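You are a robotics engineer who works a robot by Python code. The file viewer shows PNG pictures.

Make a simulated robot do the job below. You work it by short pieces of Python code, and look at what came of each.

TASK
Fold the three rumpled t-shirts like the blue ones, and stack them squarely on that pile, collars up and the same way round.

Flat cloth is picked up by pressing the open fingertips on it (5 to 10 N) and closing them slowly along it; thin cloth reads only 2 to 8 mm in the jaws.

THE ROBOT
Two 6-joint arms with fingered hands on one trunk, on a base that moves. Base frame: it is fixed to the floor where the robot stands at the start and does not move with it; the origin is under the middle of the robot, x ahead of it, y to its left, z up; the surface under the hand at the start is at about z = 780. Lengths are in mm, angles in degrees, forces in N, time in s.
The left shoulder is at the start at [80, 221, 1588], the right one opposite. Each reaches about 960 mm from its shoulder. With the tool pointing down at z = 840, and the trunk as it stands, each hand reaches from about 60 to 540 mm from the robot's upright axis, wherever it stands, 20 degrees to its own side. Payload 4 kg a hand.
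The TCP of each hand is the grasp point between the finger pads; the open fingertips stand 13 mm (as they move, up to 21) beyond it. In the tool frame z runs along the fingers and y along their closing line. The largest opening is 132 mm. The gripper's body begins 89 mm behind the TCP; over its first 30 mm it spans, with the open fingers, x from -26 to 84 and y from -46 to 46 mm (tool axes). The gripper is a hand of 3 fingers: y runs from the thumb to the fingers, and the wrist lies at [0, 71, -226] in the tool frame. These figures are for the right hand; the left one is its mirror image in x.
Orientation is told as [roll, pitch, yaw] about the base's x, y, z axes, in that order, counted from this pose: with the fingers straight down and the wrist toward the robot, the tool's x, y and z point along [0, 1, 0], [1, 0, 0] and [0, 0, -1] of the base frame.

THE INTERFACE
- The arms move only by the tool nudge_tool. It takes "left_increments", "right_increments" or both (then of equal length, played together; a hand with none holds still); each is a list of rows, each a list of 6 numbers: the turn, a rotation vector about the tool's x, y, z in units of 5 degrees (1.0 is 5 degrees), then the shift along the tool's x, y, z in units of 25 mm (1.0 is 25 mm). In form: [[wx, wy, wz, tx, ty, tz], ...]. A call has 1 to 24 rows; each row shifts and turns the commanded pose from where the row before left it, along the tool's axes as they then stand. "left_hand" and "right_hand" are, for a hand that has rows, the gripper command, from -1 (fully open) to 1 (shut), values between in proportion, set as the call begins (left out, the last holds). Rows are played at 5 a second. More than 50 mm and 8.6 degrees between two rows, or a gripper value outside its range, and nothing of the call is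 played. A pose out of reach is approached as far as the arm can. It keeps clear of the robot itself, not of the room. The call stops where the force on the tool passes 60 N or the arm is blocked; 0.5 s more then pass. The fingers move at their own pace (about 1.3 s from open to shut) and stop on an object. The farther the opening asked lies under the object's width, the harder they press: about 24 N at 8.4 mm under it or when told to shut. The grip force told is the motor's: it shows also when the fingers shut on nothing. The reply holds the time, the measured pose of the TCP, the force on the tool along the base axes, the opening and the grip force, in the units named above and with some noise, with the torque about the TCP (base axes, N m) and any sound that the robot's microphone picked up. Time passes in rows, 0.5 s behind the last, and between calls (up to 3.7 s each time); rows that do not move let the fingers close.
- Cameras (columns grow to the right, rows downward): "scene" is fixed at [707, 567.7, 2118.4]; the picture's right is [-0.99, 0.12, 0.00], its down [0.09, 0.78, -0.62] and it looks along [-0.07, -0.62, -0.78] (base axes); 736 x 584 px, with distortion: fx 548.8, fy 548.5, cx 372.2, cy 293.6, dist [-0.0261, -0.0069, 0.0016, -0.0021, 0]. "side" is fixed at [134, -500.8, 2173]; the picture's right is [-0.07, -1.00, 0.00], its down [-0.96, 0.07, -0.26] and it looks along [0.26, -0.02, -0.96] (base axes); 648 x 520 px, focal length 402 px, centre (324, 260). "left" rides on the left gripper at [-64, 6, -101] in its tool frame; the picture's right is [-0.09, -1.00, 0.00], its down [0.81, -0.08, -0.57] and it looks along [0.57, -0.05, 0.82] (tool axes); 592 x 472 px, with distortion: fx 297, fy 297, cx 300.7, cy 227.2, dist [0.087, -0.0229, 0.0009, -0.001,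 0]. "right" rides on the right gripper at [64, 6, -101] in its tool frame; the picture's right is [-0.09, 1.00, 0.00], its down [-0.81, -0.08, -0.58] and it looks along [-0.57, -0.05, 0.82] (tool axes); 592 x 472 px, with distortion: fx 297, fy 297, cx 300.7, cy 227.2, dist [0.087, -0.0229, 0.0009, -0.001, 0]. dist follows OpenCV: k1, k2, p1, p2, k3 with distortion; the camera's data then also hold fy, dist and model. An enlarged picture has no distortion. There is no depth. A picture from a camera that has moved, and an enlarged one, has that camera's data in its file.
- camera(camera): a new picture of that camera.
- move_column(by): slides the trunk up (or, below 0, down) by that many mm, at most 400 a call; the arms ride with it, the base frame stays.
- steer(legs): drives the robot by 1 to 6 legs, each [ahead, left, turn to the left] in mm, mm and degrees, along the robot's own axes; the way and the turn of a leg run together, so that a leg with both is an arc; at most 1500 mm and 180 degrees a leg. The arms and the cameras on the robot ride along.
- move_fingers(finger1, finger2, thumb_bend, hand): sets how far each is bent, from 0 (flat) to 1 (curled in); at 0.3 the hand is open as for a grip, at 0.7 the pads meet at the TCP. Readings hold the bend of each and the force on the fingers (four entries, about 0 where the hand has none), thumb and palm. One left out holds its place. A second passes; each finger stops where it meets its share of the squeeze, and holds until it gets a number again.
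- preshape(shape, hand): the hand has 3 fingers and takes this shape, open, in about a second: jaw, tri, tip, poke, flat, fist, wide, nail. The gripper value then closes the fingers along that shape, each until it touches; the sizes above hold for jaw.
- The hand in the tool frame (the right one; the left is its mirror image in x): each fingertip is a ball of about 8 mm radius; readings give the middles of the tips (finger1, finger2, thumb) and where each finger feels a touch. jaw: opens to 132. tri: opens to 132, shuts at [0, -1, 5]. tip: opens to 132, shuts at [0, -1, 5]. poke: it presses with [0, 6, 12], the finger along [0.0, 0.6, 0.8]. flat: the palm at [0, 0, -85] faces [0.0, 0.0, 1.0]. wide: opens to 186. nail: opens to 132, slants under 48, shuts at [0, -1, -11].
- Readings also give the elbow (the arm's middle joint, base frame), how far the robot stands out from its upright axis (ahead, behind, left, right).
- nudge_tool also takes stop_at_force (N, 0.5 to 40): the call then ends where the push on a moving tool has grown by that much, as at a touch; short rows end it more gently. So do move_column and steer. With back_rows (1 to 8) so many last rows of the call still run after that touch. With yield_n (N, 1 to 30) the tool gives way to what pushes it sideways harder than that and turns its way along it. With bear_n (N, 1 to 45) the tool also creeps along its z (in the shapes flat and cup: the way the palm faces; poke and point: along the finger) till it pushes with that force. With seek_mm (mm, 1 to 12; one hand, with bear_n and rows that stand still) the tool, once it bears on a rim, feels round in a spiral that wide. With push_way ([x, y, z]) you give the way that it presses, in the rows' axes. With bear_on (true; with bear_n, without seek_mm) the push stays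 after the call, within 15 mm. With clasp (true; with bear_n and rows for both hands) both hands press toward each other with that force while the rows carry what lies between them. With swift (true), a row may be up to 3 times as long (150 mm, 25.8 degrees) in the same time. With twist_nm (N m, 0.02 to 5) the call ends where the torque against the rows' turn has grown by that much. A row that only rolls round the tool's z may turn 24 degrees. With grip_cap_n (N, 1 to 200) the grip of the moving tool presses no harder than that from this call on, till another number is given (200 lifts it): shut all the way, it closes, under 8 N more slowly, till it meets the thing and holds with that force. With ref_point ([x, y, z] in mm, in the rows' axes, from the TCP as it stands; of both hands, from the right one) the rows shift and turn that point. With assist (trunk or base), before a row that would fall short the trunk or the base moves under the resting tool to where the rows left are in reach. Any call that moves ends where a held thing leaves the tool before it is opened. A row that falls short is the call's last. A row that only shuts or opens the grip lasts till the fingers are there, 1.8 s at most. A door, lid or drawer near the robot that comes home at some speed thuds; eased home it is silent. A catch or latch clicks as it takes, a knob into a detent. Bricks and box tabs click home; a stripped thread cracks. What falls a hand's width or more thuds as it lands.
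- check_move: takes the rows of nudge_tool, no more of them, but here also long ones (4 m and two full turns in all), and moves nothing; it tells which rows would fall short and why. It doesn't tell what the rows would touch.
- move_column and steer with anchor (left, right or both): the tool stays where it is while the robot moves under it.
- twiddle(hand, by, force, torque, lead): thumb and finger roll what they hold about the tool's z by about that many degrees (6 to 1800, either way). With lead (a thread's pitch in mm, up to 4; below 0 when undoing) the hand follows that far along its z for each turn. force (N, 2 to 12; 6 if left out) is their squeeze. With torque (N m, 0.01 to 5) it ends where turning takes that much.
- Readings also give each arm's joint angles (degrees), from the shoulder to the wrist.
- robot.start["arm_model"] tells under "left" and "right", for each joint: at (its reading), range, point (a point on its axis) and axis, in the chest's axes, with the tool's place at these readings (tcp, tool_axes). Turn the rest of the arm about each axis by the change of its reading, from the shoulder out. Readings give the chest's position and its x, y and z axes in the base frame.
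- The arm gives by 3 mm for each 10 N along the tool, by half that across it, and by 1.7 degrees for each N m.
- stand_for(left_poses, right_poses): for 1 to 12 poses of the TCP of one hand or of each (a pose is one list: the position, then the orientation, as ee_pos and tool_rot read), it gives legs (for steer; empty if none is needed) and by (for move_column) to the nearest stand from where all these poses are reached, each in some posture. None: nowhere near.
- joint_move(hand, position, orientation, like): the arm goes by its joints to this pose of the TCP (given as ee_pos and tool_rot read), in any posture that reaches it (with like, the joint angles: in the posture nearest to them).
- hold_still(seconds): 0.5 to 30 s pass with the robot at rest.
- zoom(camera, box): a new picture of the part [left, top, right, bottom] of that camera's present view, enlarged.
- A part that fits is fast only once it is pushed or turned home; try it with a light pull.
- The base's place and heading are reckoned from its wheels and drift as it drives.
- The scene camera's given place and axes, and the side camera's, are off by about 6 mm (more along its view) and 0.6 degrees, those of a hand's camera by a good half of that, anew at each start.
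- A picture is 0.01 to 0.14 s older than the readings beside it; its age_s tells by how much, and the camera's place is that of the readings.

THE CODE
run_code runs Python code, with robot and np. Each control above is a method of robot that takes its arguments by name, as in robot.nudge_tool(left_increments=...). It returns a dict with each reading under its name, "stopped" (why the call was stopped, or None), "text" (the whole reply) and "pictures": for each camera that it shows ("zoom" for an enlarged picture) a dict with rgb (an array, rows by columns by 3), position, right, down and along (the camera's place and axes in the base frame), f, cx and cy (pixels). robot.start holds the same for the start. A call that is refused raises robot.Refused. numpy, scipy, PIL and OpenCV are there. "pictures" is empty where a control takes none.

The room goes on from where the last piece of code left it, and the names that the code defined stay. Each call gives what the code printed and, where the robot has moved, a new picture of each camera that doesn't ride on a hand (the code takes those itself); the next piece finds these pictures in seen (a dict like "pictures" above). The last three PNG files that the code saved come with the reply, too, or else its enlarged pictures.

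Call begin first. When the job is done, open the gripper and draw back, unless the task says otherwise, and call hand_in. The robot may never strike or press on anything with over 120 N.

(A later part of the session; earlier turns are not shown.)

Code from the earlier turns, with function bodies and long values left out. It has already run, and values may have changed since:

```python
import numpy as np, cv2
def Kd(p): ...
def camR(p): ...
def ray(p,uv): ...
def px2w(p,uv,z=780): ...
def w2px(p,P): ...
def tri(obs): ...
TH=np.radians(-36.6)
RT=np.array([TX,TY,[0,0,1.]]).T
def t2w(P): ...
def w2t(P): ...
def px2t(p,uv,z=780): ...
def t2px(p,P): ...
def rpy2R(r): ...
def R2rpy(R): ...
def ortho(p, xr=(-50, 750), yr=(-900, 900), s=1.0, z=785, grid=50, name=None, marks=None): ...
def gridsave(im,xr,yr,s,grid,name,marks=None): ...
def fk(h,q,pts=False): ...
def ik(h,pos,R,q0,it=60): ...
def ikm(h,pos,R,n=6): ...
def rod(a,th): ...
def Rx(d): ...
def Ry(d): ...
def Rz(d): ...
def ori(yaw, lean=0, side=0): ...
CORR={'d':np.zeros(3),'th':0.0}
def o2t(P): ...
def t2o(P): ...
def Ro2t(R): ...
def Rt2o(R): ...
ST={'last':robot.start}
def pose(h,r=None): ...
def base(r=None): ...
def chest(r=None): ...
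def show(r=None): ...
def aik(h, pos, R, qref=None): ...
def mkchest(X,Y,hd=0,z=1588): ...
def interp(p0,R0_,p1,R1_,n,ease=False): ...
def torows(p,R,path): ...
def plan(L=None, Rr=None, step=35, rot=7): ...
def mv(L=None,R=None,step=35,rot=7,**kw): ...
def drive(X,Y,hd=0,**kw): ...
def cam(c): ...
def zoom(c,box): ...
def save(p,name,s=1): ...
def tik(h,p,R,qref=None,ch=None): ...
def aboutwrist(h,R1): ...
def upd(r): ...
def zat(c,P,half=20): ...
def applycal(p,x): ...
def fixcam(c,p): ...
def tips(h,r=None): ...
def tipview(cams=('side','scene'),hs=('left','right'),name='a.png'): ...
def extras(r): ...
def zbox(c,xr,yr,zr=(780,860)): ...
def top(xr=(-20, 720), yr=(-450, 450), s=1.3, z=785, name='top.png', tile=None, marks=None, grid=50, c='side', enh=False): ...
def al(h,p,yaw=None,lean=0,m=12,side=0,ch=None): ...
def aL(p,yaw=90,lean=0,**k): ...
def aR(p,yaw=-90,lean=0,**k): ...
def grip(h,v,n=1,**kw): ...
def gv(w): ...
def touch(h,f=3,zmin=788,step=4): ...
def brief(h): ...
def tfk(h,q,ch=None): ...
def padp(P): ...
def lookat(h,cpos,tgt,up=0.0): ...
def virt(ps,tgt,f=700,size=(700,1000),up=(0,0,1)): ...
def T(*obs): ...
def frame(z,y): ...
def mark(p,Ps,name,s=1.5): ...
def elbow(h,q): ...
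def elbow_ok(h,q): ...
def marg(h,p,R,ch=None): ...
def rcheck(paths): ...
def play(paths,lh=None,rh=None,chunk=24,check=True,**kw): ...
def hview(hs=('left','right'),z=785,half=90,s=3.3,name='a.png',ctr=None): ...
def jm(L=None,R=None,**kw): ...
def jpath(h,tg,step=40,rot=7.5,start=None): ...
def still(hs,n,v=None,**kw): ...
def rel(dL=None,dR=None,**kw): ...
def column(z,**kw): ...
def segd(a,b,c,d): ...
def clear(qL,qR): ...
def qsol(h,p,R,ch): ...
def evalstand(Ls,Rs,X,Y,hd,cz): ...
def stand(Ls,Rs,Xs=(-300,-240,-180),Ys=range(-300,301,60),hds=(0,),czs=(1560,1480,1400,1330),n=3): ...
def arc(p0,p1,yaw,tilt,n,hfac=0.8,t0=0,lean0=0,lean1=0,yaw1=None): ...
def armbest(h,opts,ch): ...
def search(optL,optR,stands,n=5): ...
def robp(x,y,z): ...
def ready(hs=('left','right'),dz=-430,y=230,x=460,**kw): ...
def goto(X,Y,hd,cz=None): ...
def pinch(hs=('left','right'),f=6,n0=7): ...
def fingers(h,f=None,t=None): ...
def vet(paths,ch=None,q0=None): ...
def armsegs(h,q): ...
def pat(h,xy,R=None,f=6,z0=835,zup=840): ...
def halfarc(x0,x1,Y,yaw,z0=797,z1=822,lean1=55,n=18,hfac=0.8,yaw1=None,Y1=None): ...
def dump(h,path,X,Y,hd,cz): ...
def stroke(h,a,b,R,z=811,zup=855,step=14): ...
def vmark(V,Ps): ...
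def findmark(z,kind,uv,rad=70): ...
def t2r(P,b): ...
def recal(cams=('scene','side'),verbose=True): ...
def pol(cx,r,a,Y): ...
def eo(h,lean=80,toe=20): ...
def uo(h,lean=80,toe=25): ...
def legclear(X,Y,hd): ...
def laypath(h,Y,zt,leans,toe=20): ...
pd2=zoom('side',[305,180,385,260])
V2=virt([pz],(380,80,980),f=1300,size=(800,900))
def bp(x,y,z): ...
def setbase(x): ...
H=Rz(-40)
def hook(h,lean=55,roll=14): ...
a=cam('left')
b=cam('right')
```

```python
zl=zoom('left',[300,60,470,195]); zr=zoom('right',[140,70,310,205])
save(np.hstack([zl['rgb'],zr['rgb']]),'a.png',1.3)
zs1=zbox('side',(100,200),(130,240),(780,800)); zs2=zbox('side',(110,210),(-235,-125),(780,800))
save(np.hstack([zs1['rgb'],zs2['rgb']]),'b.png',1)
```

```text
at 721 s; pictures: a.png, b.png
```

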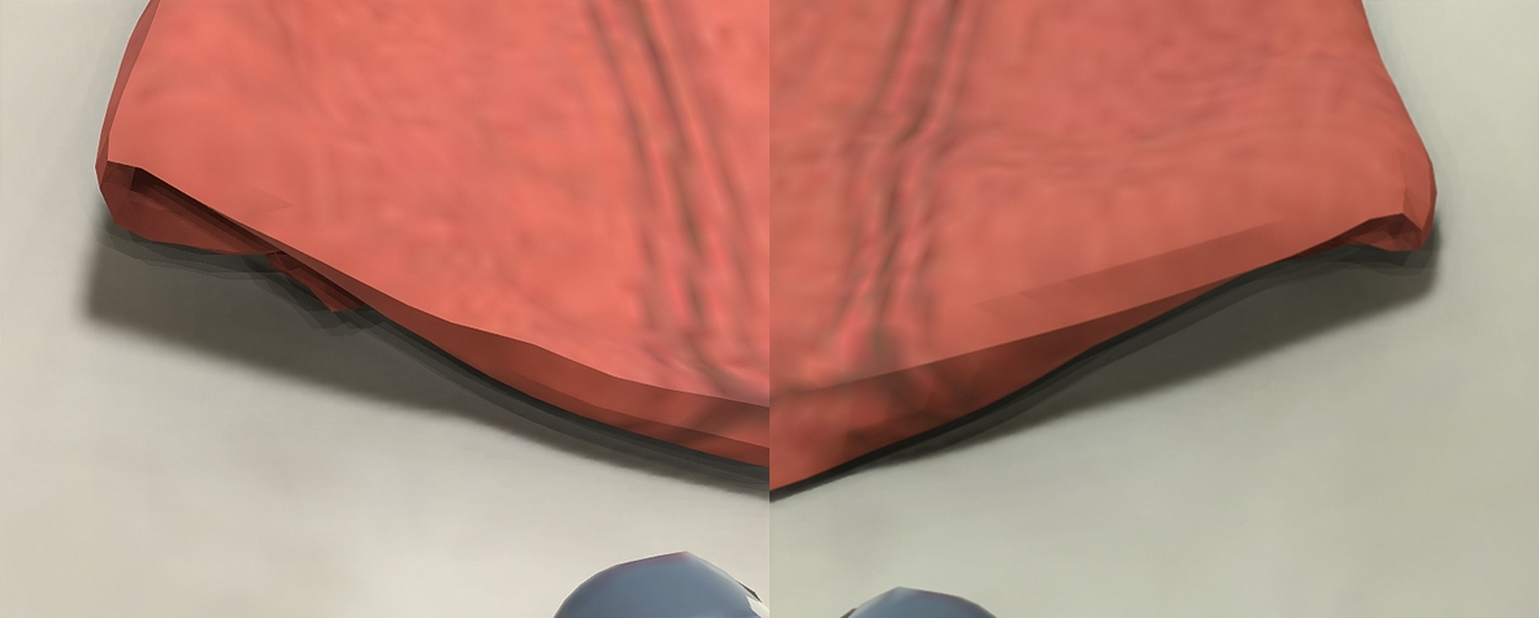

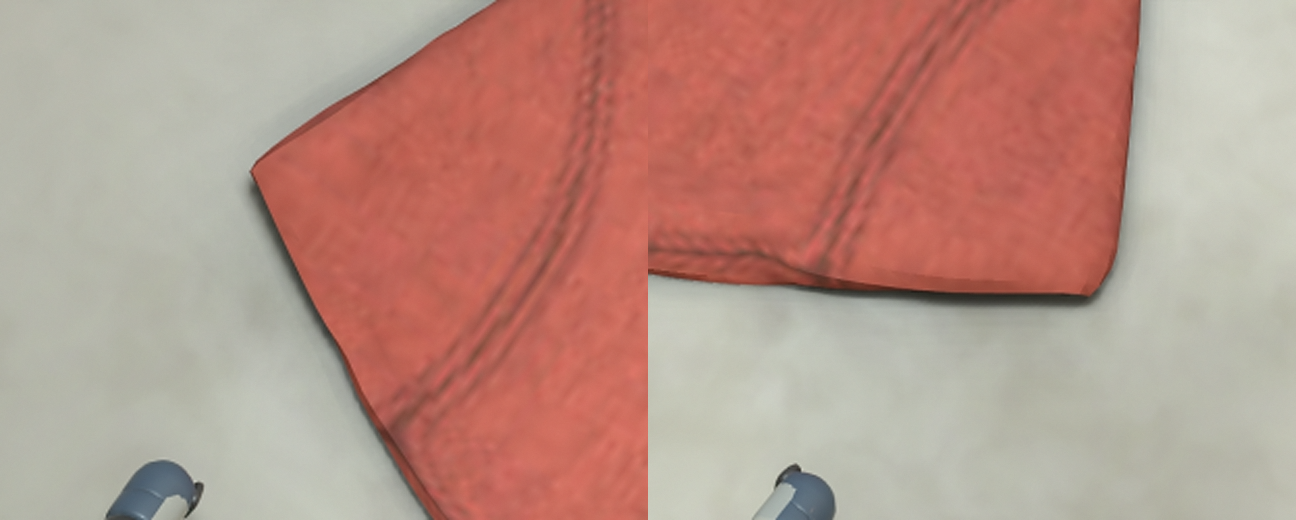

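```python
T((zl,(110/1.3,162/1.3)),(zs1,(256,170)))
T((zr,((1405-769.6)/1.3,213/1.3)),(zs2,(1088-648,293)))
print('cuff tip L',px2t(zl,(335/1.3,312/1.3),782).round())
# height of the top edge: intersect hand-camera rays with the vertical curtain seen from the side camera
def edgez(zh,uv,zs,line):
    best=None
    for z in np.arange(780,815,0.5):
        P=px2t(zh,uv,z); u=t2px(zs,P); a,b=np.array(line,float); n=np.array([-(b-a)[1],(b-a)[0]]); n/=np.linalg.norm(n)
        e=abs((u-a)@n)
        if best is None or e<best[0]: best=(e,P)
    return best[1].round()
for uv in[(200,200),(300,255),(400,305),(500,335)]: print('L',edgez(zl,np.array(uv)/1.3,zs1,[(256,170),(380,425)]))
for uv in[(1300,255),(1200,287),(1100,318),(1000,345)]: print('R',edgez(zr,(np.array(uv)-(769.6,0))/1.3,zs2,[(440,294),(200,285)]))
```

```text
[157. 211. 817.] [1. 1.]
[ 169. -211.  794.] [2.2 2.2]
cuff tip L [155. 180. 782.]
L [151. 202. 814.]
L [145. 190. 810.]
L [137. 178. 806.]
L [131. 166. 806.]
R [ 159. -194.  794.]
R [ 151. -182.  794.]
R [ 144. -169.  794.]
R [ 137. -157.  794.]
at 721 s; pictures: none, as the robot has not moved
```

```python
TO={h:pose(h)[1].T@(tips(h)[2]-pose(h)[0]) for h in('left','right')}; print(TO)
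def th(h,P,R=None):
    R=hook(h) if R is None else R
    return (np.array(P,float)-R@TO[h],R)
PL=[(110,180,790),(148,180,790),(165,180,799),(190,178,799),(215,235,795),(235,285,795)]
PR=[(122,-188,789),(164,-188,788.5),(178,-187,796),(200,-184,797),(225,-240,795),(245,-290,795)]
for X in(-420,-380,-340):
  for cz in(1380,1330,1280): print(X,cz,evalstand([th('left',p) for p in PL],[th('right',p) for p in PR],X,3,0,cz),[round(float(evalstand([th('left',p)],[],X,3,0,cz)[0])) for p in PL])
```

```text
{'left': array([ -0.3, -54.5,   5.2]), 'right': array([  0.5, -54.3,   3.8])}
-420 1380 (np.float64(40.67150991787747), np.float64(292.0485637114662)) [46, 48, 48, 49, 44, 41]
-420 1330 (np.float64(35.62724022432349), np.float64(289.40766416102)) [37, 42, 43, 44, 39, 36]
-420 1280 (np.float64(29.40400831442298), np.float64(290.93351258913054)) [29, 34, 36, 38, 34, 31]
-380 1380 (np.float64(37.77592272692), np.float64(263.80533011628955)) [42, 46, 47, 48, 42, 38]
-380 1330 (np.float64(32.812284131255865), np.float64(260.2269322105885)) [33, 37, 38, 41, 37, 33]
-380 1280 (np.float64(24.642431510449967), np.float64(261.3478253861033)) [25, 29, 30, 33, 32, 28]
-340 1380 (-1, 0) [-1, 42, 42, 45, 40, 35]
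-340 1330 (-1, 0) [-1, 33, 33, 36, 35, 30]
-340 1280 (-1, 0) [-1, 24, 25, 28, 30, 25]
at 721 s; pictures: none, as the robot has not moved
```

```python
mv(L=[th('left',(105,180,805))],R=[th('right',(118,-188,805))])
mv(L=[th('left',PL[0])],R=[th('right',PR[0])],step=6,stop_at_force=6)
show(); print(tips('left')[2].round(1),tips('right')[2].round(1))
mv(L=[th('left',PL[1])],R=[th('right',PR[1])],step=10)
show(); print(tips('left')[2].round(1),tips('right')[2].round(1))
zl=zoom('left',[280,110,500,285]); zr=zoom('right',[100,110,320,285])
save(np.hstack([zl['rgb'],zr['rgb']]),'a.png',1.3)
```

```text
Traceback (most recent call last):
  File "code162", line 1, in <module>
    mv(L=[th('left',(105,180,805))],R=[th('right',(118,-188,805))])
    ~~^^^^^^^^^^^^^^^^^^^^^^^^^^^^^^^^^^^^^^^^^^^^^^^^^^^^^^^^^^^^^
TypeError: unsupported operand type(s) for -: 'float' and 'dict'
at 721 s; pictures: none, as the robot has not moved
```

```python
THO=TO
X_,_r=tri(((V2,(515,338)),(pd2,(560/1.5,627/1.5))))
TO=X_-RT@np.array([388.5646186,14.57808082,1038.51979466]); print(TO)
import types,dis,builtins
def gl(code):
    s={i.argval for i in dis.get_instructions(code) if i.opname=='LOAD_GLOBAL'}
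    for c in code.co_consts:
        if isinstance(c,types.CodeType): s|=gl(c)
    return s
used={}
for k,f in list(globals().items()):
    if isinstance(f,types.FunctionType) and f.__globals__ is globals():
        for n in gl(f.__code__):
            if n in globals() and not isinstance(globals()[n],(types.FunctionType,types.ModuleType,type)): used.setdefault(n,[]).append(k)
print({k:v[:3] for k,v in used.items()})
def th(h,P,R=None):
    R=hook(h) if R is None else R
    return (np.array(P,float)-R@THO[h],R)
show()
```

```text
[ 1.63000000e+02 -3.86000000e+02  1.36333256e-09]
{'RT': ['t2w', 'w2t', 'Ro2t'], 'TO': ['t2w', 'w2t', 'th'], 'R0': ['rpy2R', 'R2rpy', 'ori'], 'AM': ['fk', 'ik', 'ikm'], 'CORR': ['o2t', 't2o', 'Ro2t'], 'ST': ['upd', 'pose', 'base'], 'TH': ['base', 'recal', 'setbase'], 'robot': ['play', 'drive', 'column'], 'CAL': ['fixcam'], 'WL': ['aboutwrist'], 'KNOWN': ['extras'], 'KL': ['extras'], 'FULL': ['zat', 'zbox', 'top'], 'Z': ['grip', 'still'], 'CAMT': ['lookat'], 'WALL': ['_vet1'], 'MK': ['recal'], 'bx': ['bp'], 'by': ['bp'], 'H': ['bp']}
t=721.0 stopped: None base [-4.195e+02  3.000e+00  4.000e-01] chestz 1381.0
  left [ 70.7 231.4 848.2] rpy [-54. -11.  82.] F [ 0.2 -0.1 -0.1] w 91.3 g 0.1 q [ 17 -21 113  53 -72  31]
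  right [  80.5 -223.7  849.9] rpy [ 54. -12. -82.] F [ 0.1 -0.4 -0.2] w 90.4 g 0.0 q [ 18 -19 112  52 -73  31]
at 721 s; pictures: none, as the robot has not moved
```

```python
TO=np.array([163.,-386,0])
mv(L=[th('left',(105,180,805))],R=[th('right',(118,-188,805))])
mv(L=[th('left',PL[0])],R=[th('right',PR[0])],step=6,stop_at_force=6)
show(); print(tips('left')[2].round(1),tips('right')[2].round(1))
mv(L=[th('left',PL[1])],R=[th('right',PR[1])],step=10)
show(); print(tips('left')[2].round(1),tips('right')[2].round(1))
zl=zoom('left',[280,110,500,285]); zr=zoom('right',[100,110,320,285])
save(np.hstack([zl['rgb'],zr['rgb']]),'a.png',1.3)
```

```text
t=723.7 stopped: None base [-4.195e+02  3.000e+00  4.000e-01] chestz 1383.2
  left [113.4 232.6 802.6] rpy [-55. -11.  82.] F [-1.2  0.4  4.1] w 91.0 g 0.0 q [ 15 -14  99  54 -67  27]
  right [ 126.8 -240.2  803.2] rpy [ 54. -11. -82.] F [-0.3  1.2  5.3] w 89.7 g 0.2 q [ 18 -11  97  55 -69  25]
[108.5 180.8 789.7] [ 123.1 -187.2  791.3]
t=725.3 stopped: None base [-4.195e+02  3.000e+00  4.000e-01] chestz 1381.7
  left [148.2 232.6 804.4] rpy [-54. -11.  82.] F [ 0.  -1.4  1.8] w 90.9 g 0.1 q [ 13  -8  95  53 -66  29]
  right [ 165.6 -240.   801.8] rpy [ 54. -11. -81.] F [-4.9  0.1 11.3] w 91.0 g 0.1 q [ 17  -5  91  55 -69  26]
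[143.2 180.8 791.4] [ 160.4 -186.3  789.8]
at 725 s; pictures: scene, side, a.png
```

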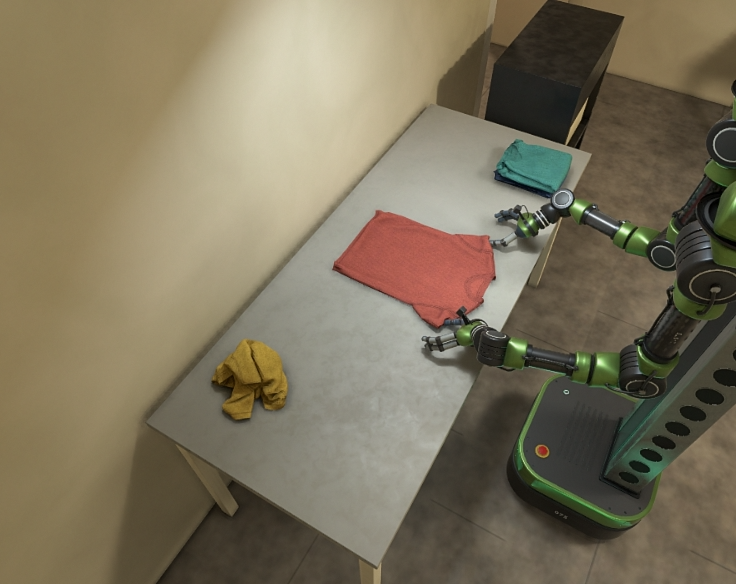

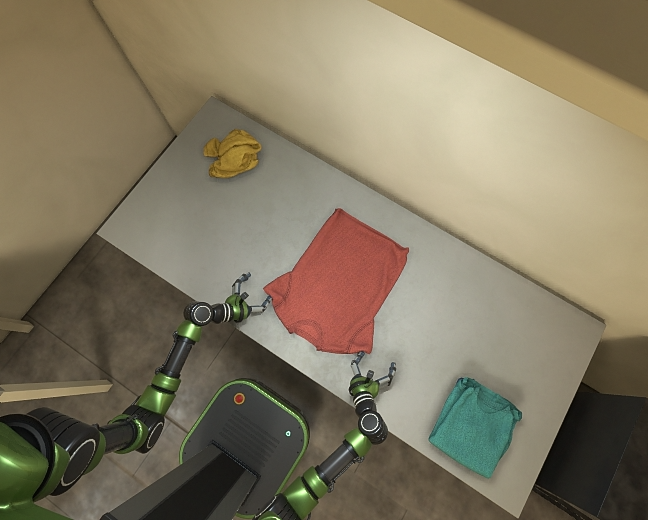

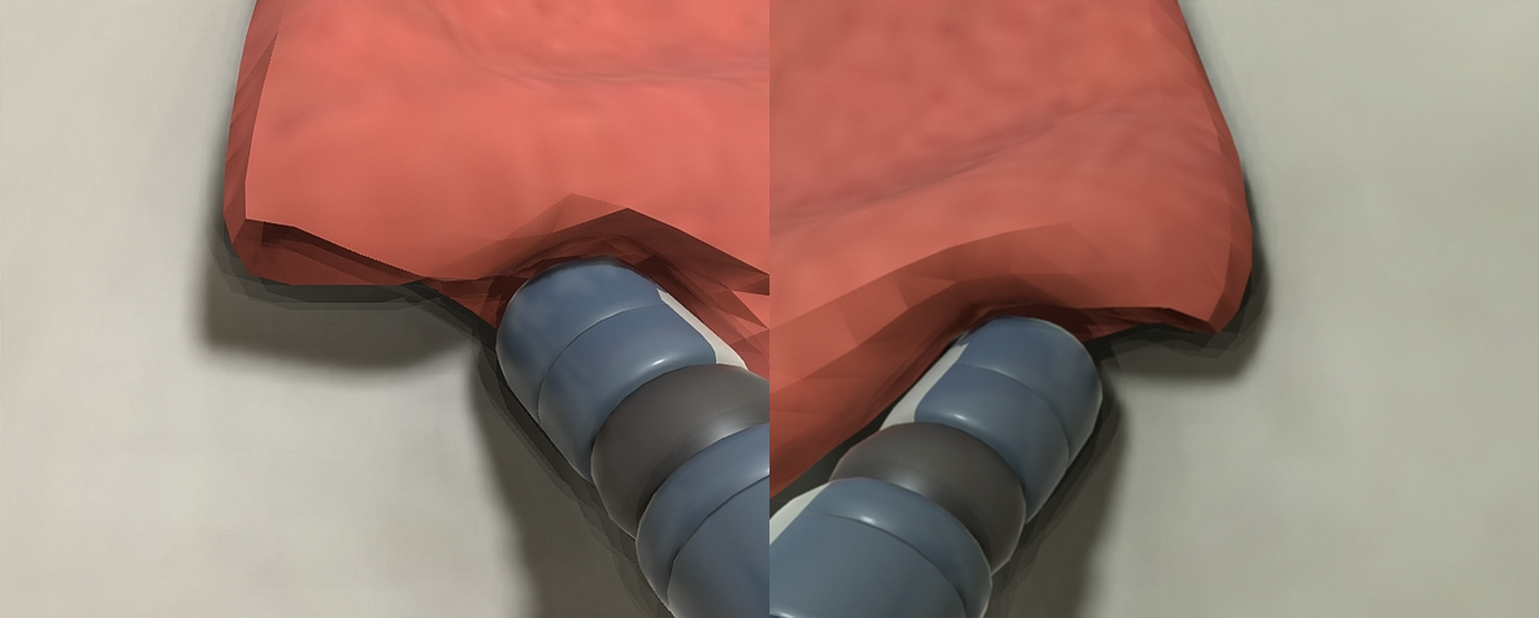

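```python
mv(L=[th('left',(125,183,792)),th('left',(128,203,792))],R=[th('right',(140,-189,792)),th('right',(143,-203,791))],step=12)
zl=zoom('left',[280,90,500,265]); zr=zoom('right',[100,90,320,265])
A_=np.hstack([zl['rgb'],zr['rgb']])
mv(L=[th('left',(152,201,791.5))],R=[th('right',(164,-201,790.5))],step=8)
show(); print(tips('left')[2].round(1),tips('right')[2].round(1))
zl=zoom('left',[280,90,500,265]); zr=zoom('right',[100,90,320,265])
save(np.vstack([A_,np.hstack([zl['rgb'],zr['rgb']])]),'a.png',1.1)
```

```text
t=728.1 stopped: None base [-4.196e+02  2.900e+00  4.000e-01] chestz 1382.2
  left [155.5 254.2 807.1] rpy [-54. -12.  82.] F [-0.5 -0.6  0.4] w 90.6 g 0.1 q [ 16  -7  94  54 -68  28]
  right [ 165.8 -255.9  804. ] rpy [ 54. -12. -82.] F [-5.3 -1.3 12.9] w 88.6 g 0.0 q [ 18  -4  91  54 -70  26]
[150.9 202.4 793.9] [ 162.5 -205.9  790.4]
at 728 s; pictures: scene, side, a.png
```

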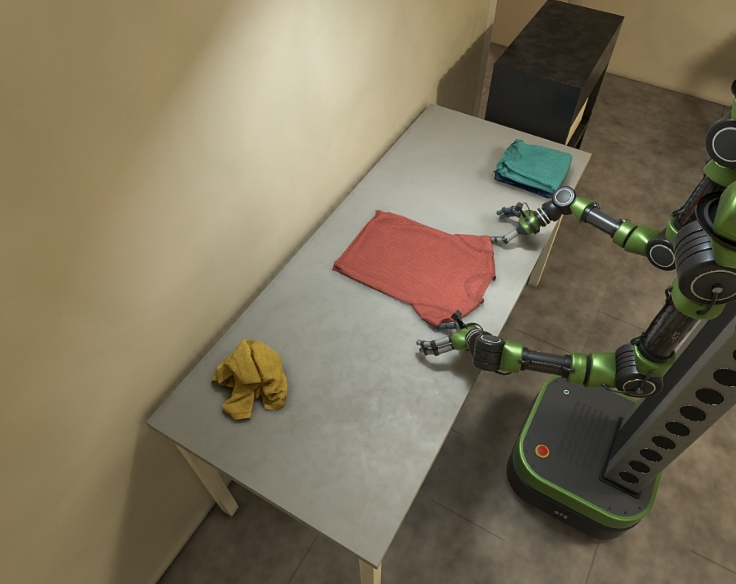

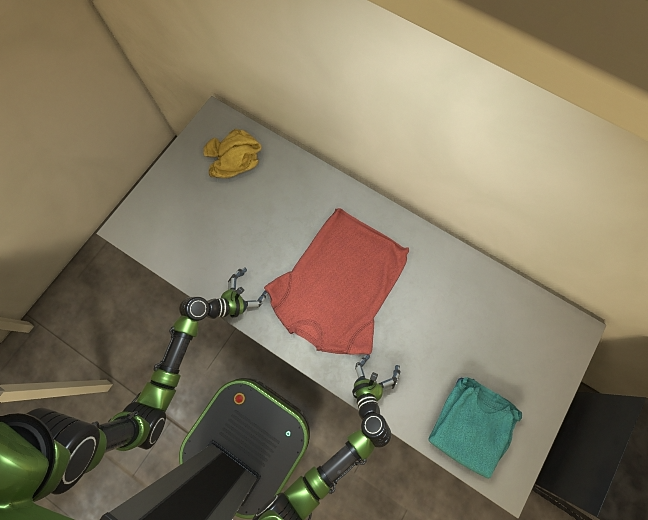

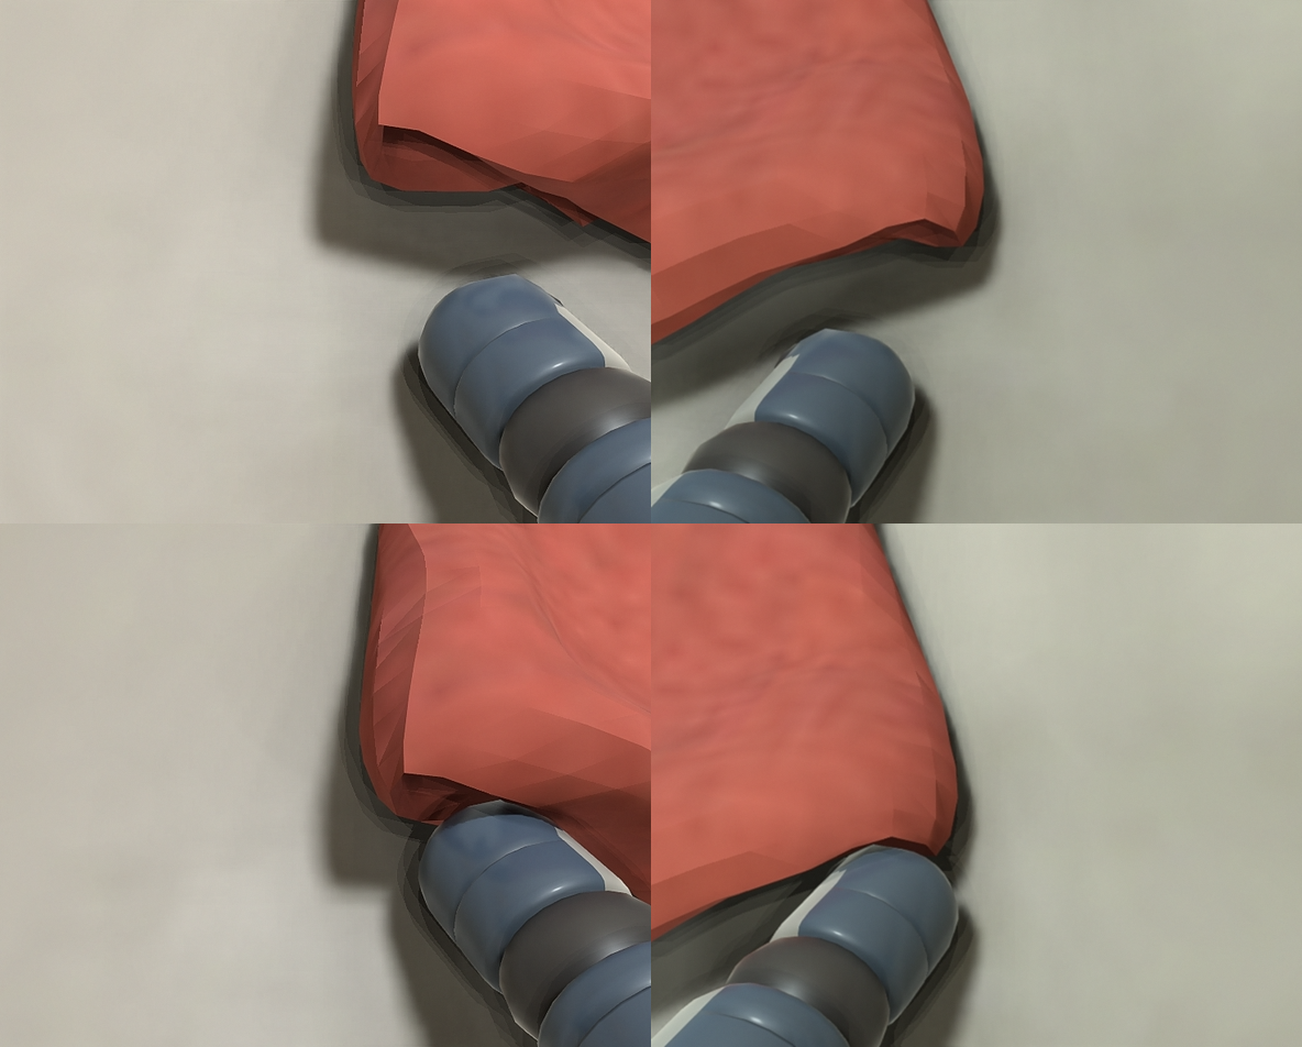

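```python
rel(dL=(-25,0,8),dR=(-25,0,10))
rel(dL=(-10,0,60),dR=(-10,0,60))
mv(L=[((130,220,900),ori(90,35))],R=[((110,-200,900),ori(-90,35))],lh=gv(30),rh=gv(30))
column(1480)
top(xr=(40,620),yr=(-260,280),s=1.8,name='b.png')
goto(-160,225,-40)
b0=base().copy(); recal(cams=('side',)); print(b0,base())
jm(L=((545,148,860),ori(90)),R=((168,200,860),ori(-105)))
mv(L=[((545,148,828),ori(90))],R=[((168,200,835),ori(-105))])
show()
tipview(name='c.png')
hview(z=790,half=70,s=4,name='a.png')
```

```text
recal ['led'] [-0.77 -5.15  0.  ]
[-159.53430969  229.41862055  -40.34195013] [-160.30696679  224.26684305  -40.34195013]
t=742.4 stopped: None base [-160.3  224.3  -40.3] chestz 1479.7
  left [545.7 147.9 829.5] rpy [ 0.  0. 90.] F [ 0.2 -0.1 -0.2] w 31.0 g 0.0 q [ 27  23  57  41 -74  94]
  right [166.5 198.9 835.6] rpy [   0.    0. -105.] F [ 0.5  0.1 -0.1] w 29.7 g 0.1 q [-59   5  84  35 -68 116]
at 742 s; pictures: scene, side, b.png, c.png, a.png
```

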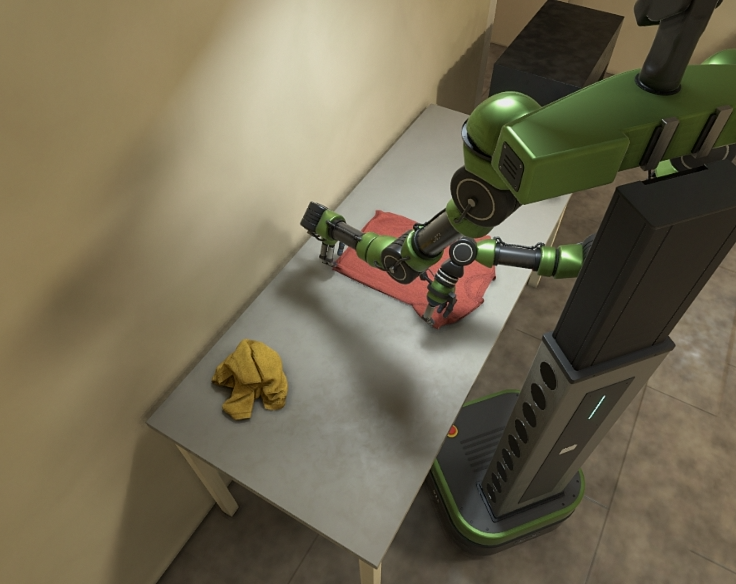

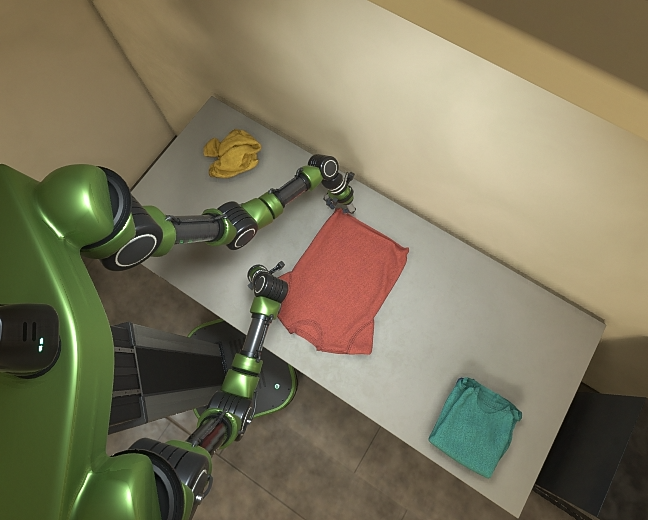

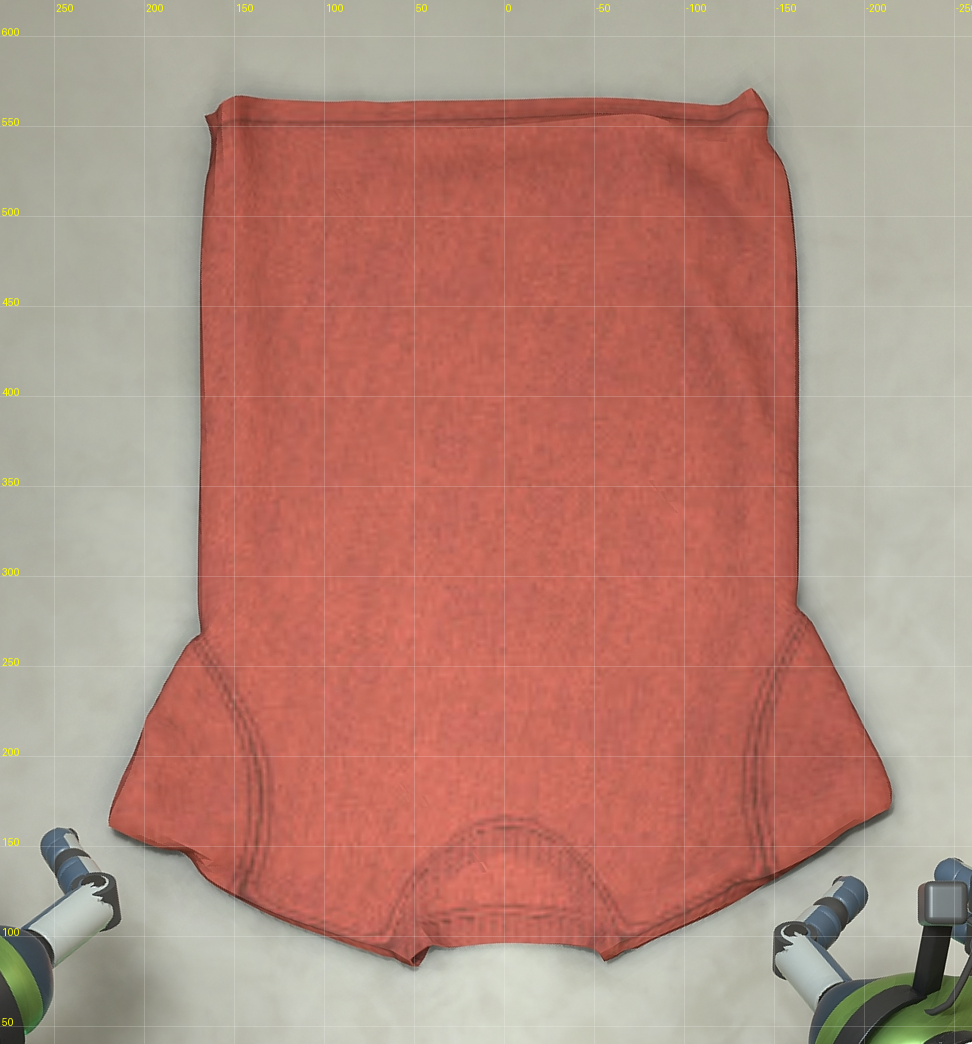

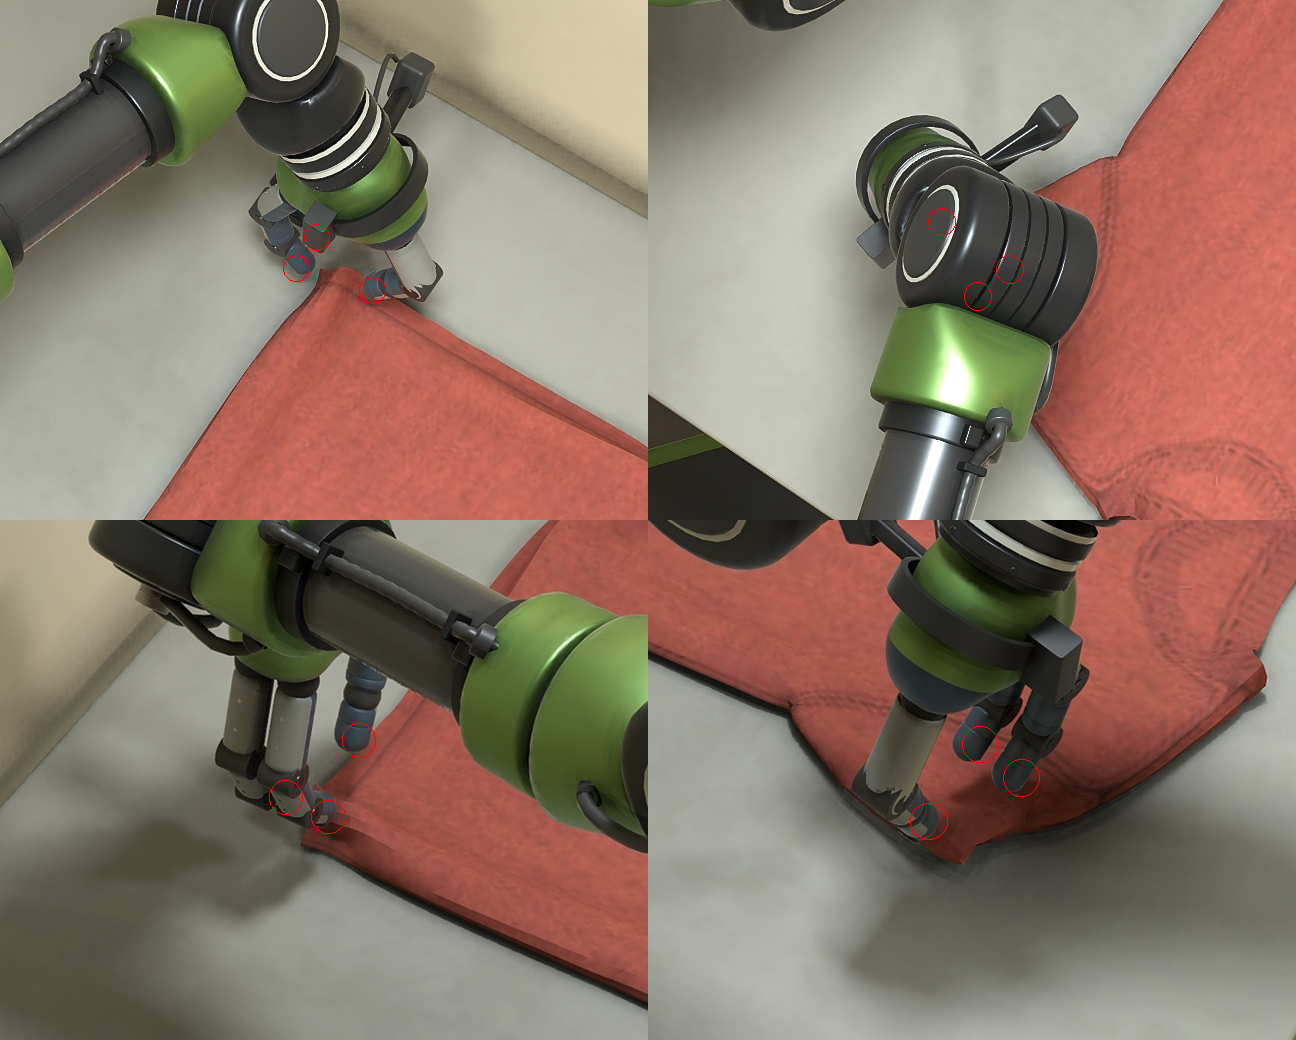

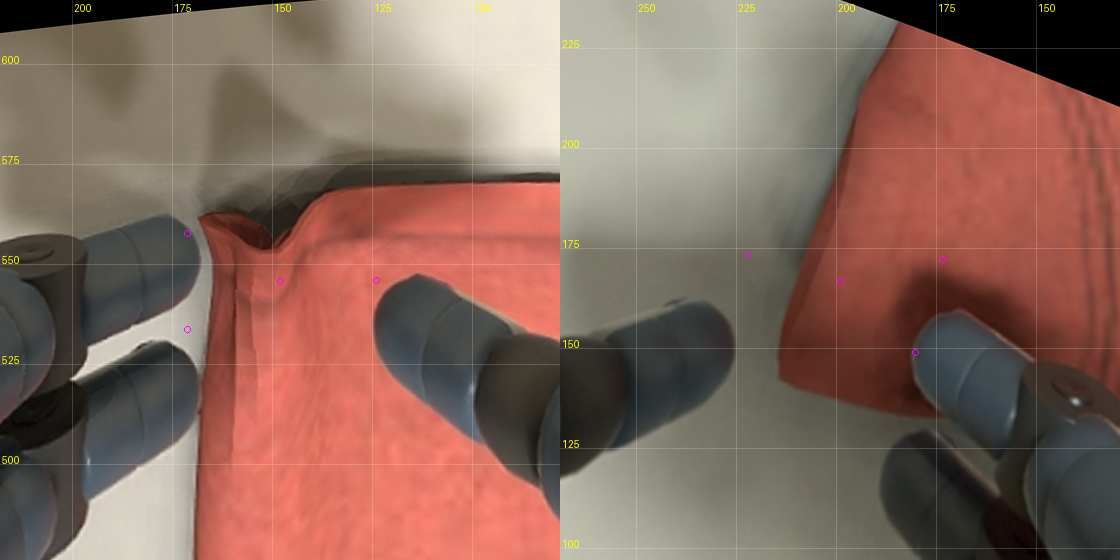

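```python
mv(L=[((547,151,803),ori(90))],R=[((171,204,806),ori(-110))],step=12,lh=gv(28),rh=gv(24))
pinch()
pl=pose('left')[0]; pr_=pose('right')[0]
AL=arc(pl,(549,62,812),90,32,12,hfac=1.2,lean1=15); AR=arc(pr_,(166,8,818),-110,32,12,hfac=0.9,lean1=18,yaw1=-105)
play({'left':AL[1:],'right':AR[1:]})
show()
top(xr=(40,620),yr=(-260,280),s=1.8,name='a.png')
p=zbox('scene',(70,580),(-30,130),(780,820)); save(p,'b.png',1.6)
```

```text
left t 745.3 [546.9 150.9 796. ] F [-0.2  0.4  5.1] w 29.1 g 0.0 [0.0, 0.0, 0.0, 0.0, 0.0, 0.1]
    right t 745.3 [170.8 204.9 796. ] F [-1.3 -0.7  4.7] w 24.4 g 0.0 [0.0, 0.0, 0.1, 0.0, 0.0, 0.1]
    left t 747.8 [547.4 150.9 794.8] F [-0.5 -0.7  1.4] w 0.0 g 23.8 [0.1, 0.1, 0.0, 0.0, 0.0, 0.0]
    right t 747.8 [171.  205.2 795.9] F [ 0.6 -0.6  3.9] w 0.3 g 23.7 [0.0, 0.0, 0.1, 0.1, 0.1, 0.0]
t=751.3 stopped: None base [-160.3  224.3  -40.3] chestz 1478.6
  left [549.   61.4 811.6] rpy [-15. -32.  90.] F [-0.7 -1.4 -0.5] w 0.0 g 24.2 q [  4  36  32   0 -53 118]
  right [164.4   6.2 818.5] rpy [   8.   35. -107.] F [-0.  -0.3 -0.4] w 0.3 g 24.4 q [-13   1  70  76 -88  64]
at 752 s; pictures: scene, side, a.png, b.png
```

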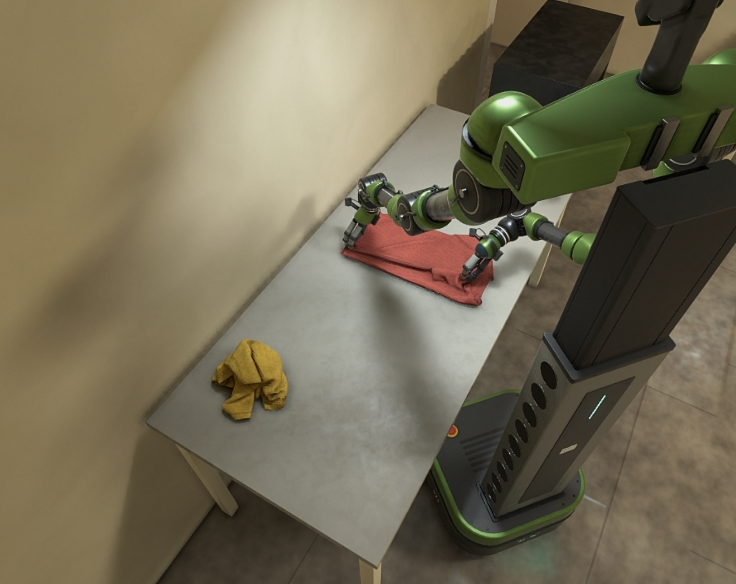

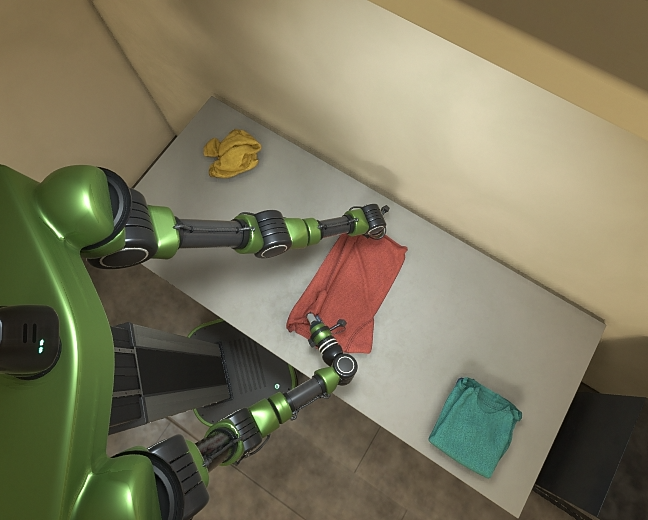

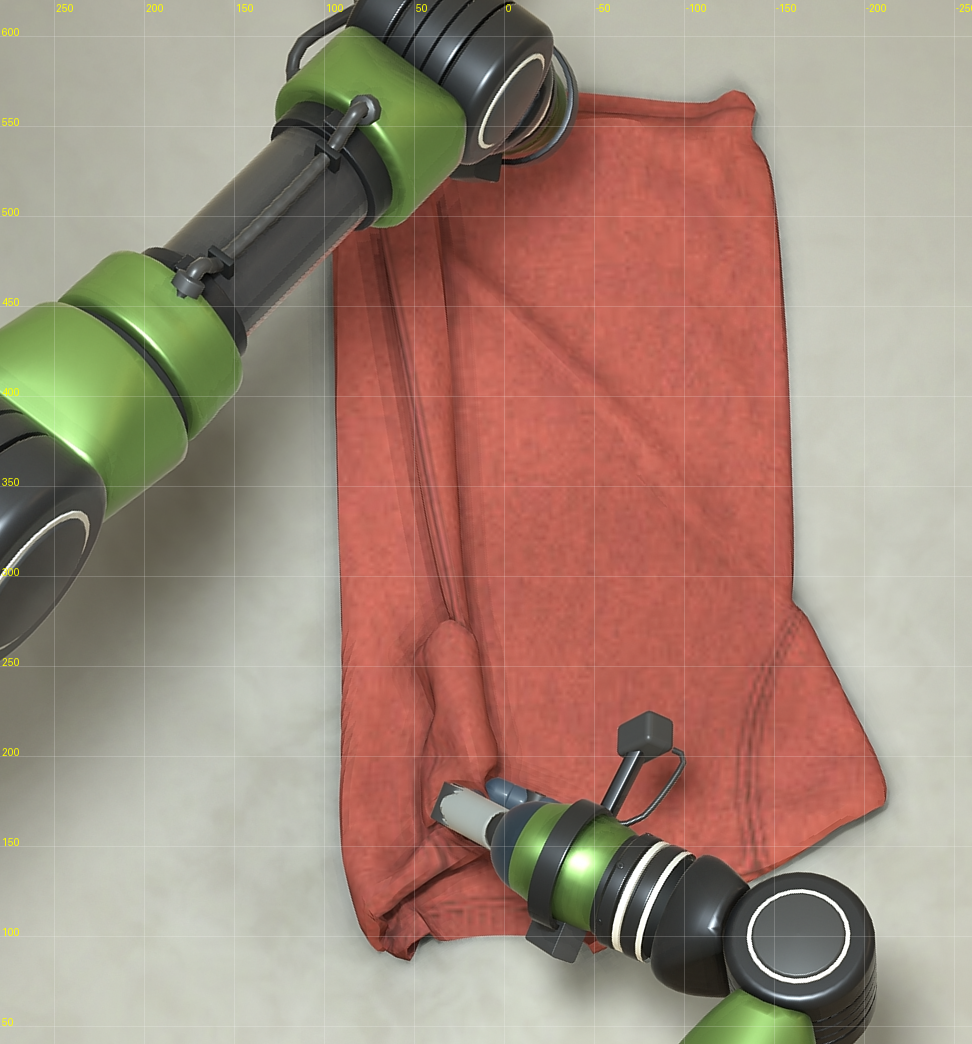

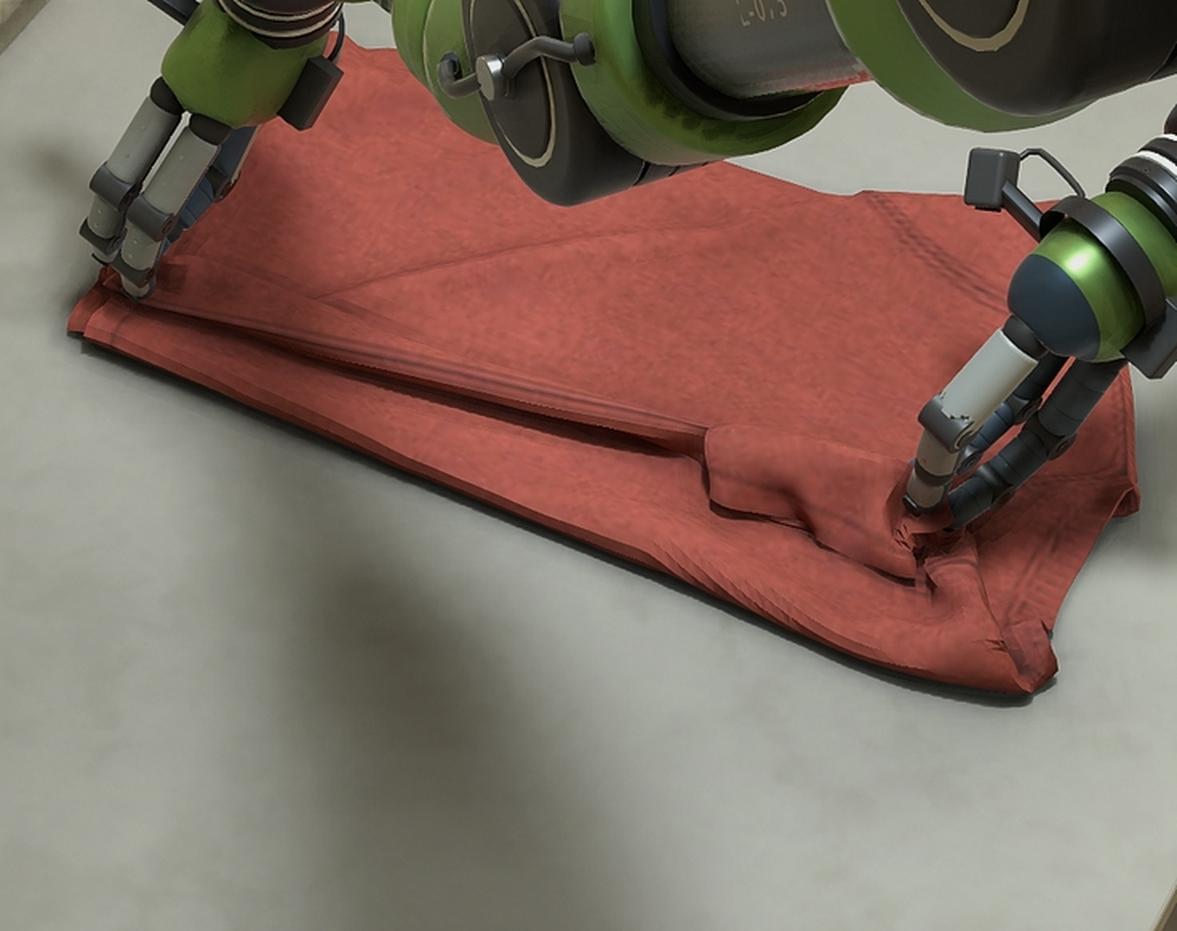

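```python
def Rt(t,l=15,yaw=-107): return Rx(t)@ori(yaw,l)
mv(R=[((165,50,858),Rt(24)),((167,110,868),Rt(14)),((166,165,842),Rt(4,8)),((164,182,822),Rt(0,5))],step=22)
top(xr=(40,340),yr=(-60,260),s=2.2,name='c.png')
mv(R=[((163,160,840),Rt(6,8)),((162,120,856),Rt(14)),((160,70,858),Rt(22)),((157,30,842),Rt(28)),((156,6,820),Rt(32,18))],step=22)
show()
top(xr=(40,620),yr=(-260,280),s=1.8,name='a.png')
p=zbox('scene',(70,330),(-30,130),(780,820)); save(p,'b.png',1.5)
```

```text
t=757.0 stopped: None base [-160.3  224.3  -40.3] chestz 1478.7
  left [549.   61.2 811.2] rpy [-15. -32.  90.] F [-0.7 -0.4 -0.7] w 0.0 g 24.3 q [  4  36  32   0 -53 117]
  right [155.    4.9 821. ] rpy [   7.   36. -110.] F [1.2 0.8 1.1] w 0.3 g 23.6 q [-12  -1  73  76 -88  67]
at 757 s; pictures: scene, side, c.png, a.png, b.png
```

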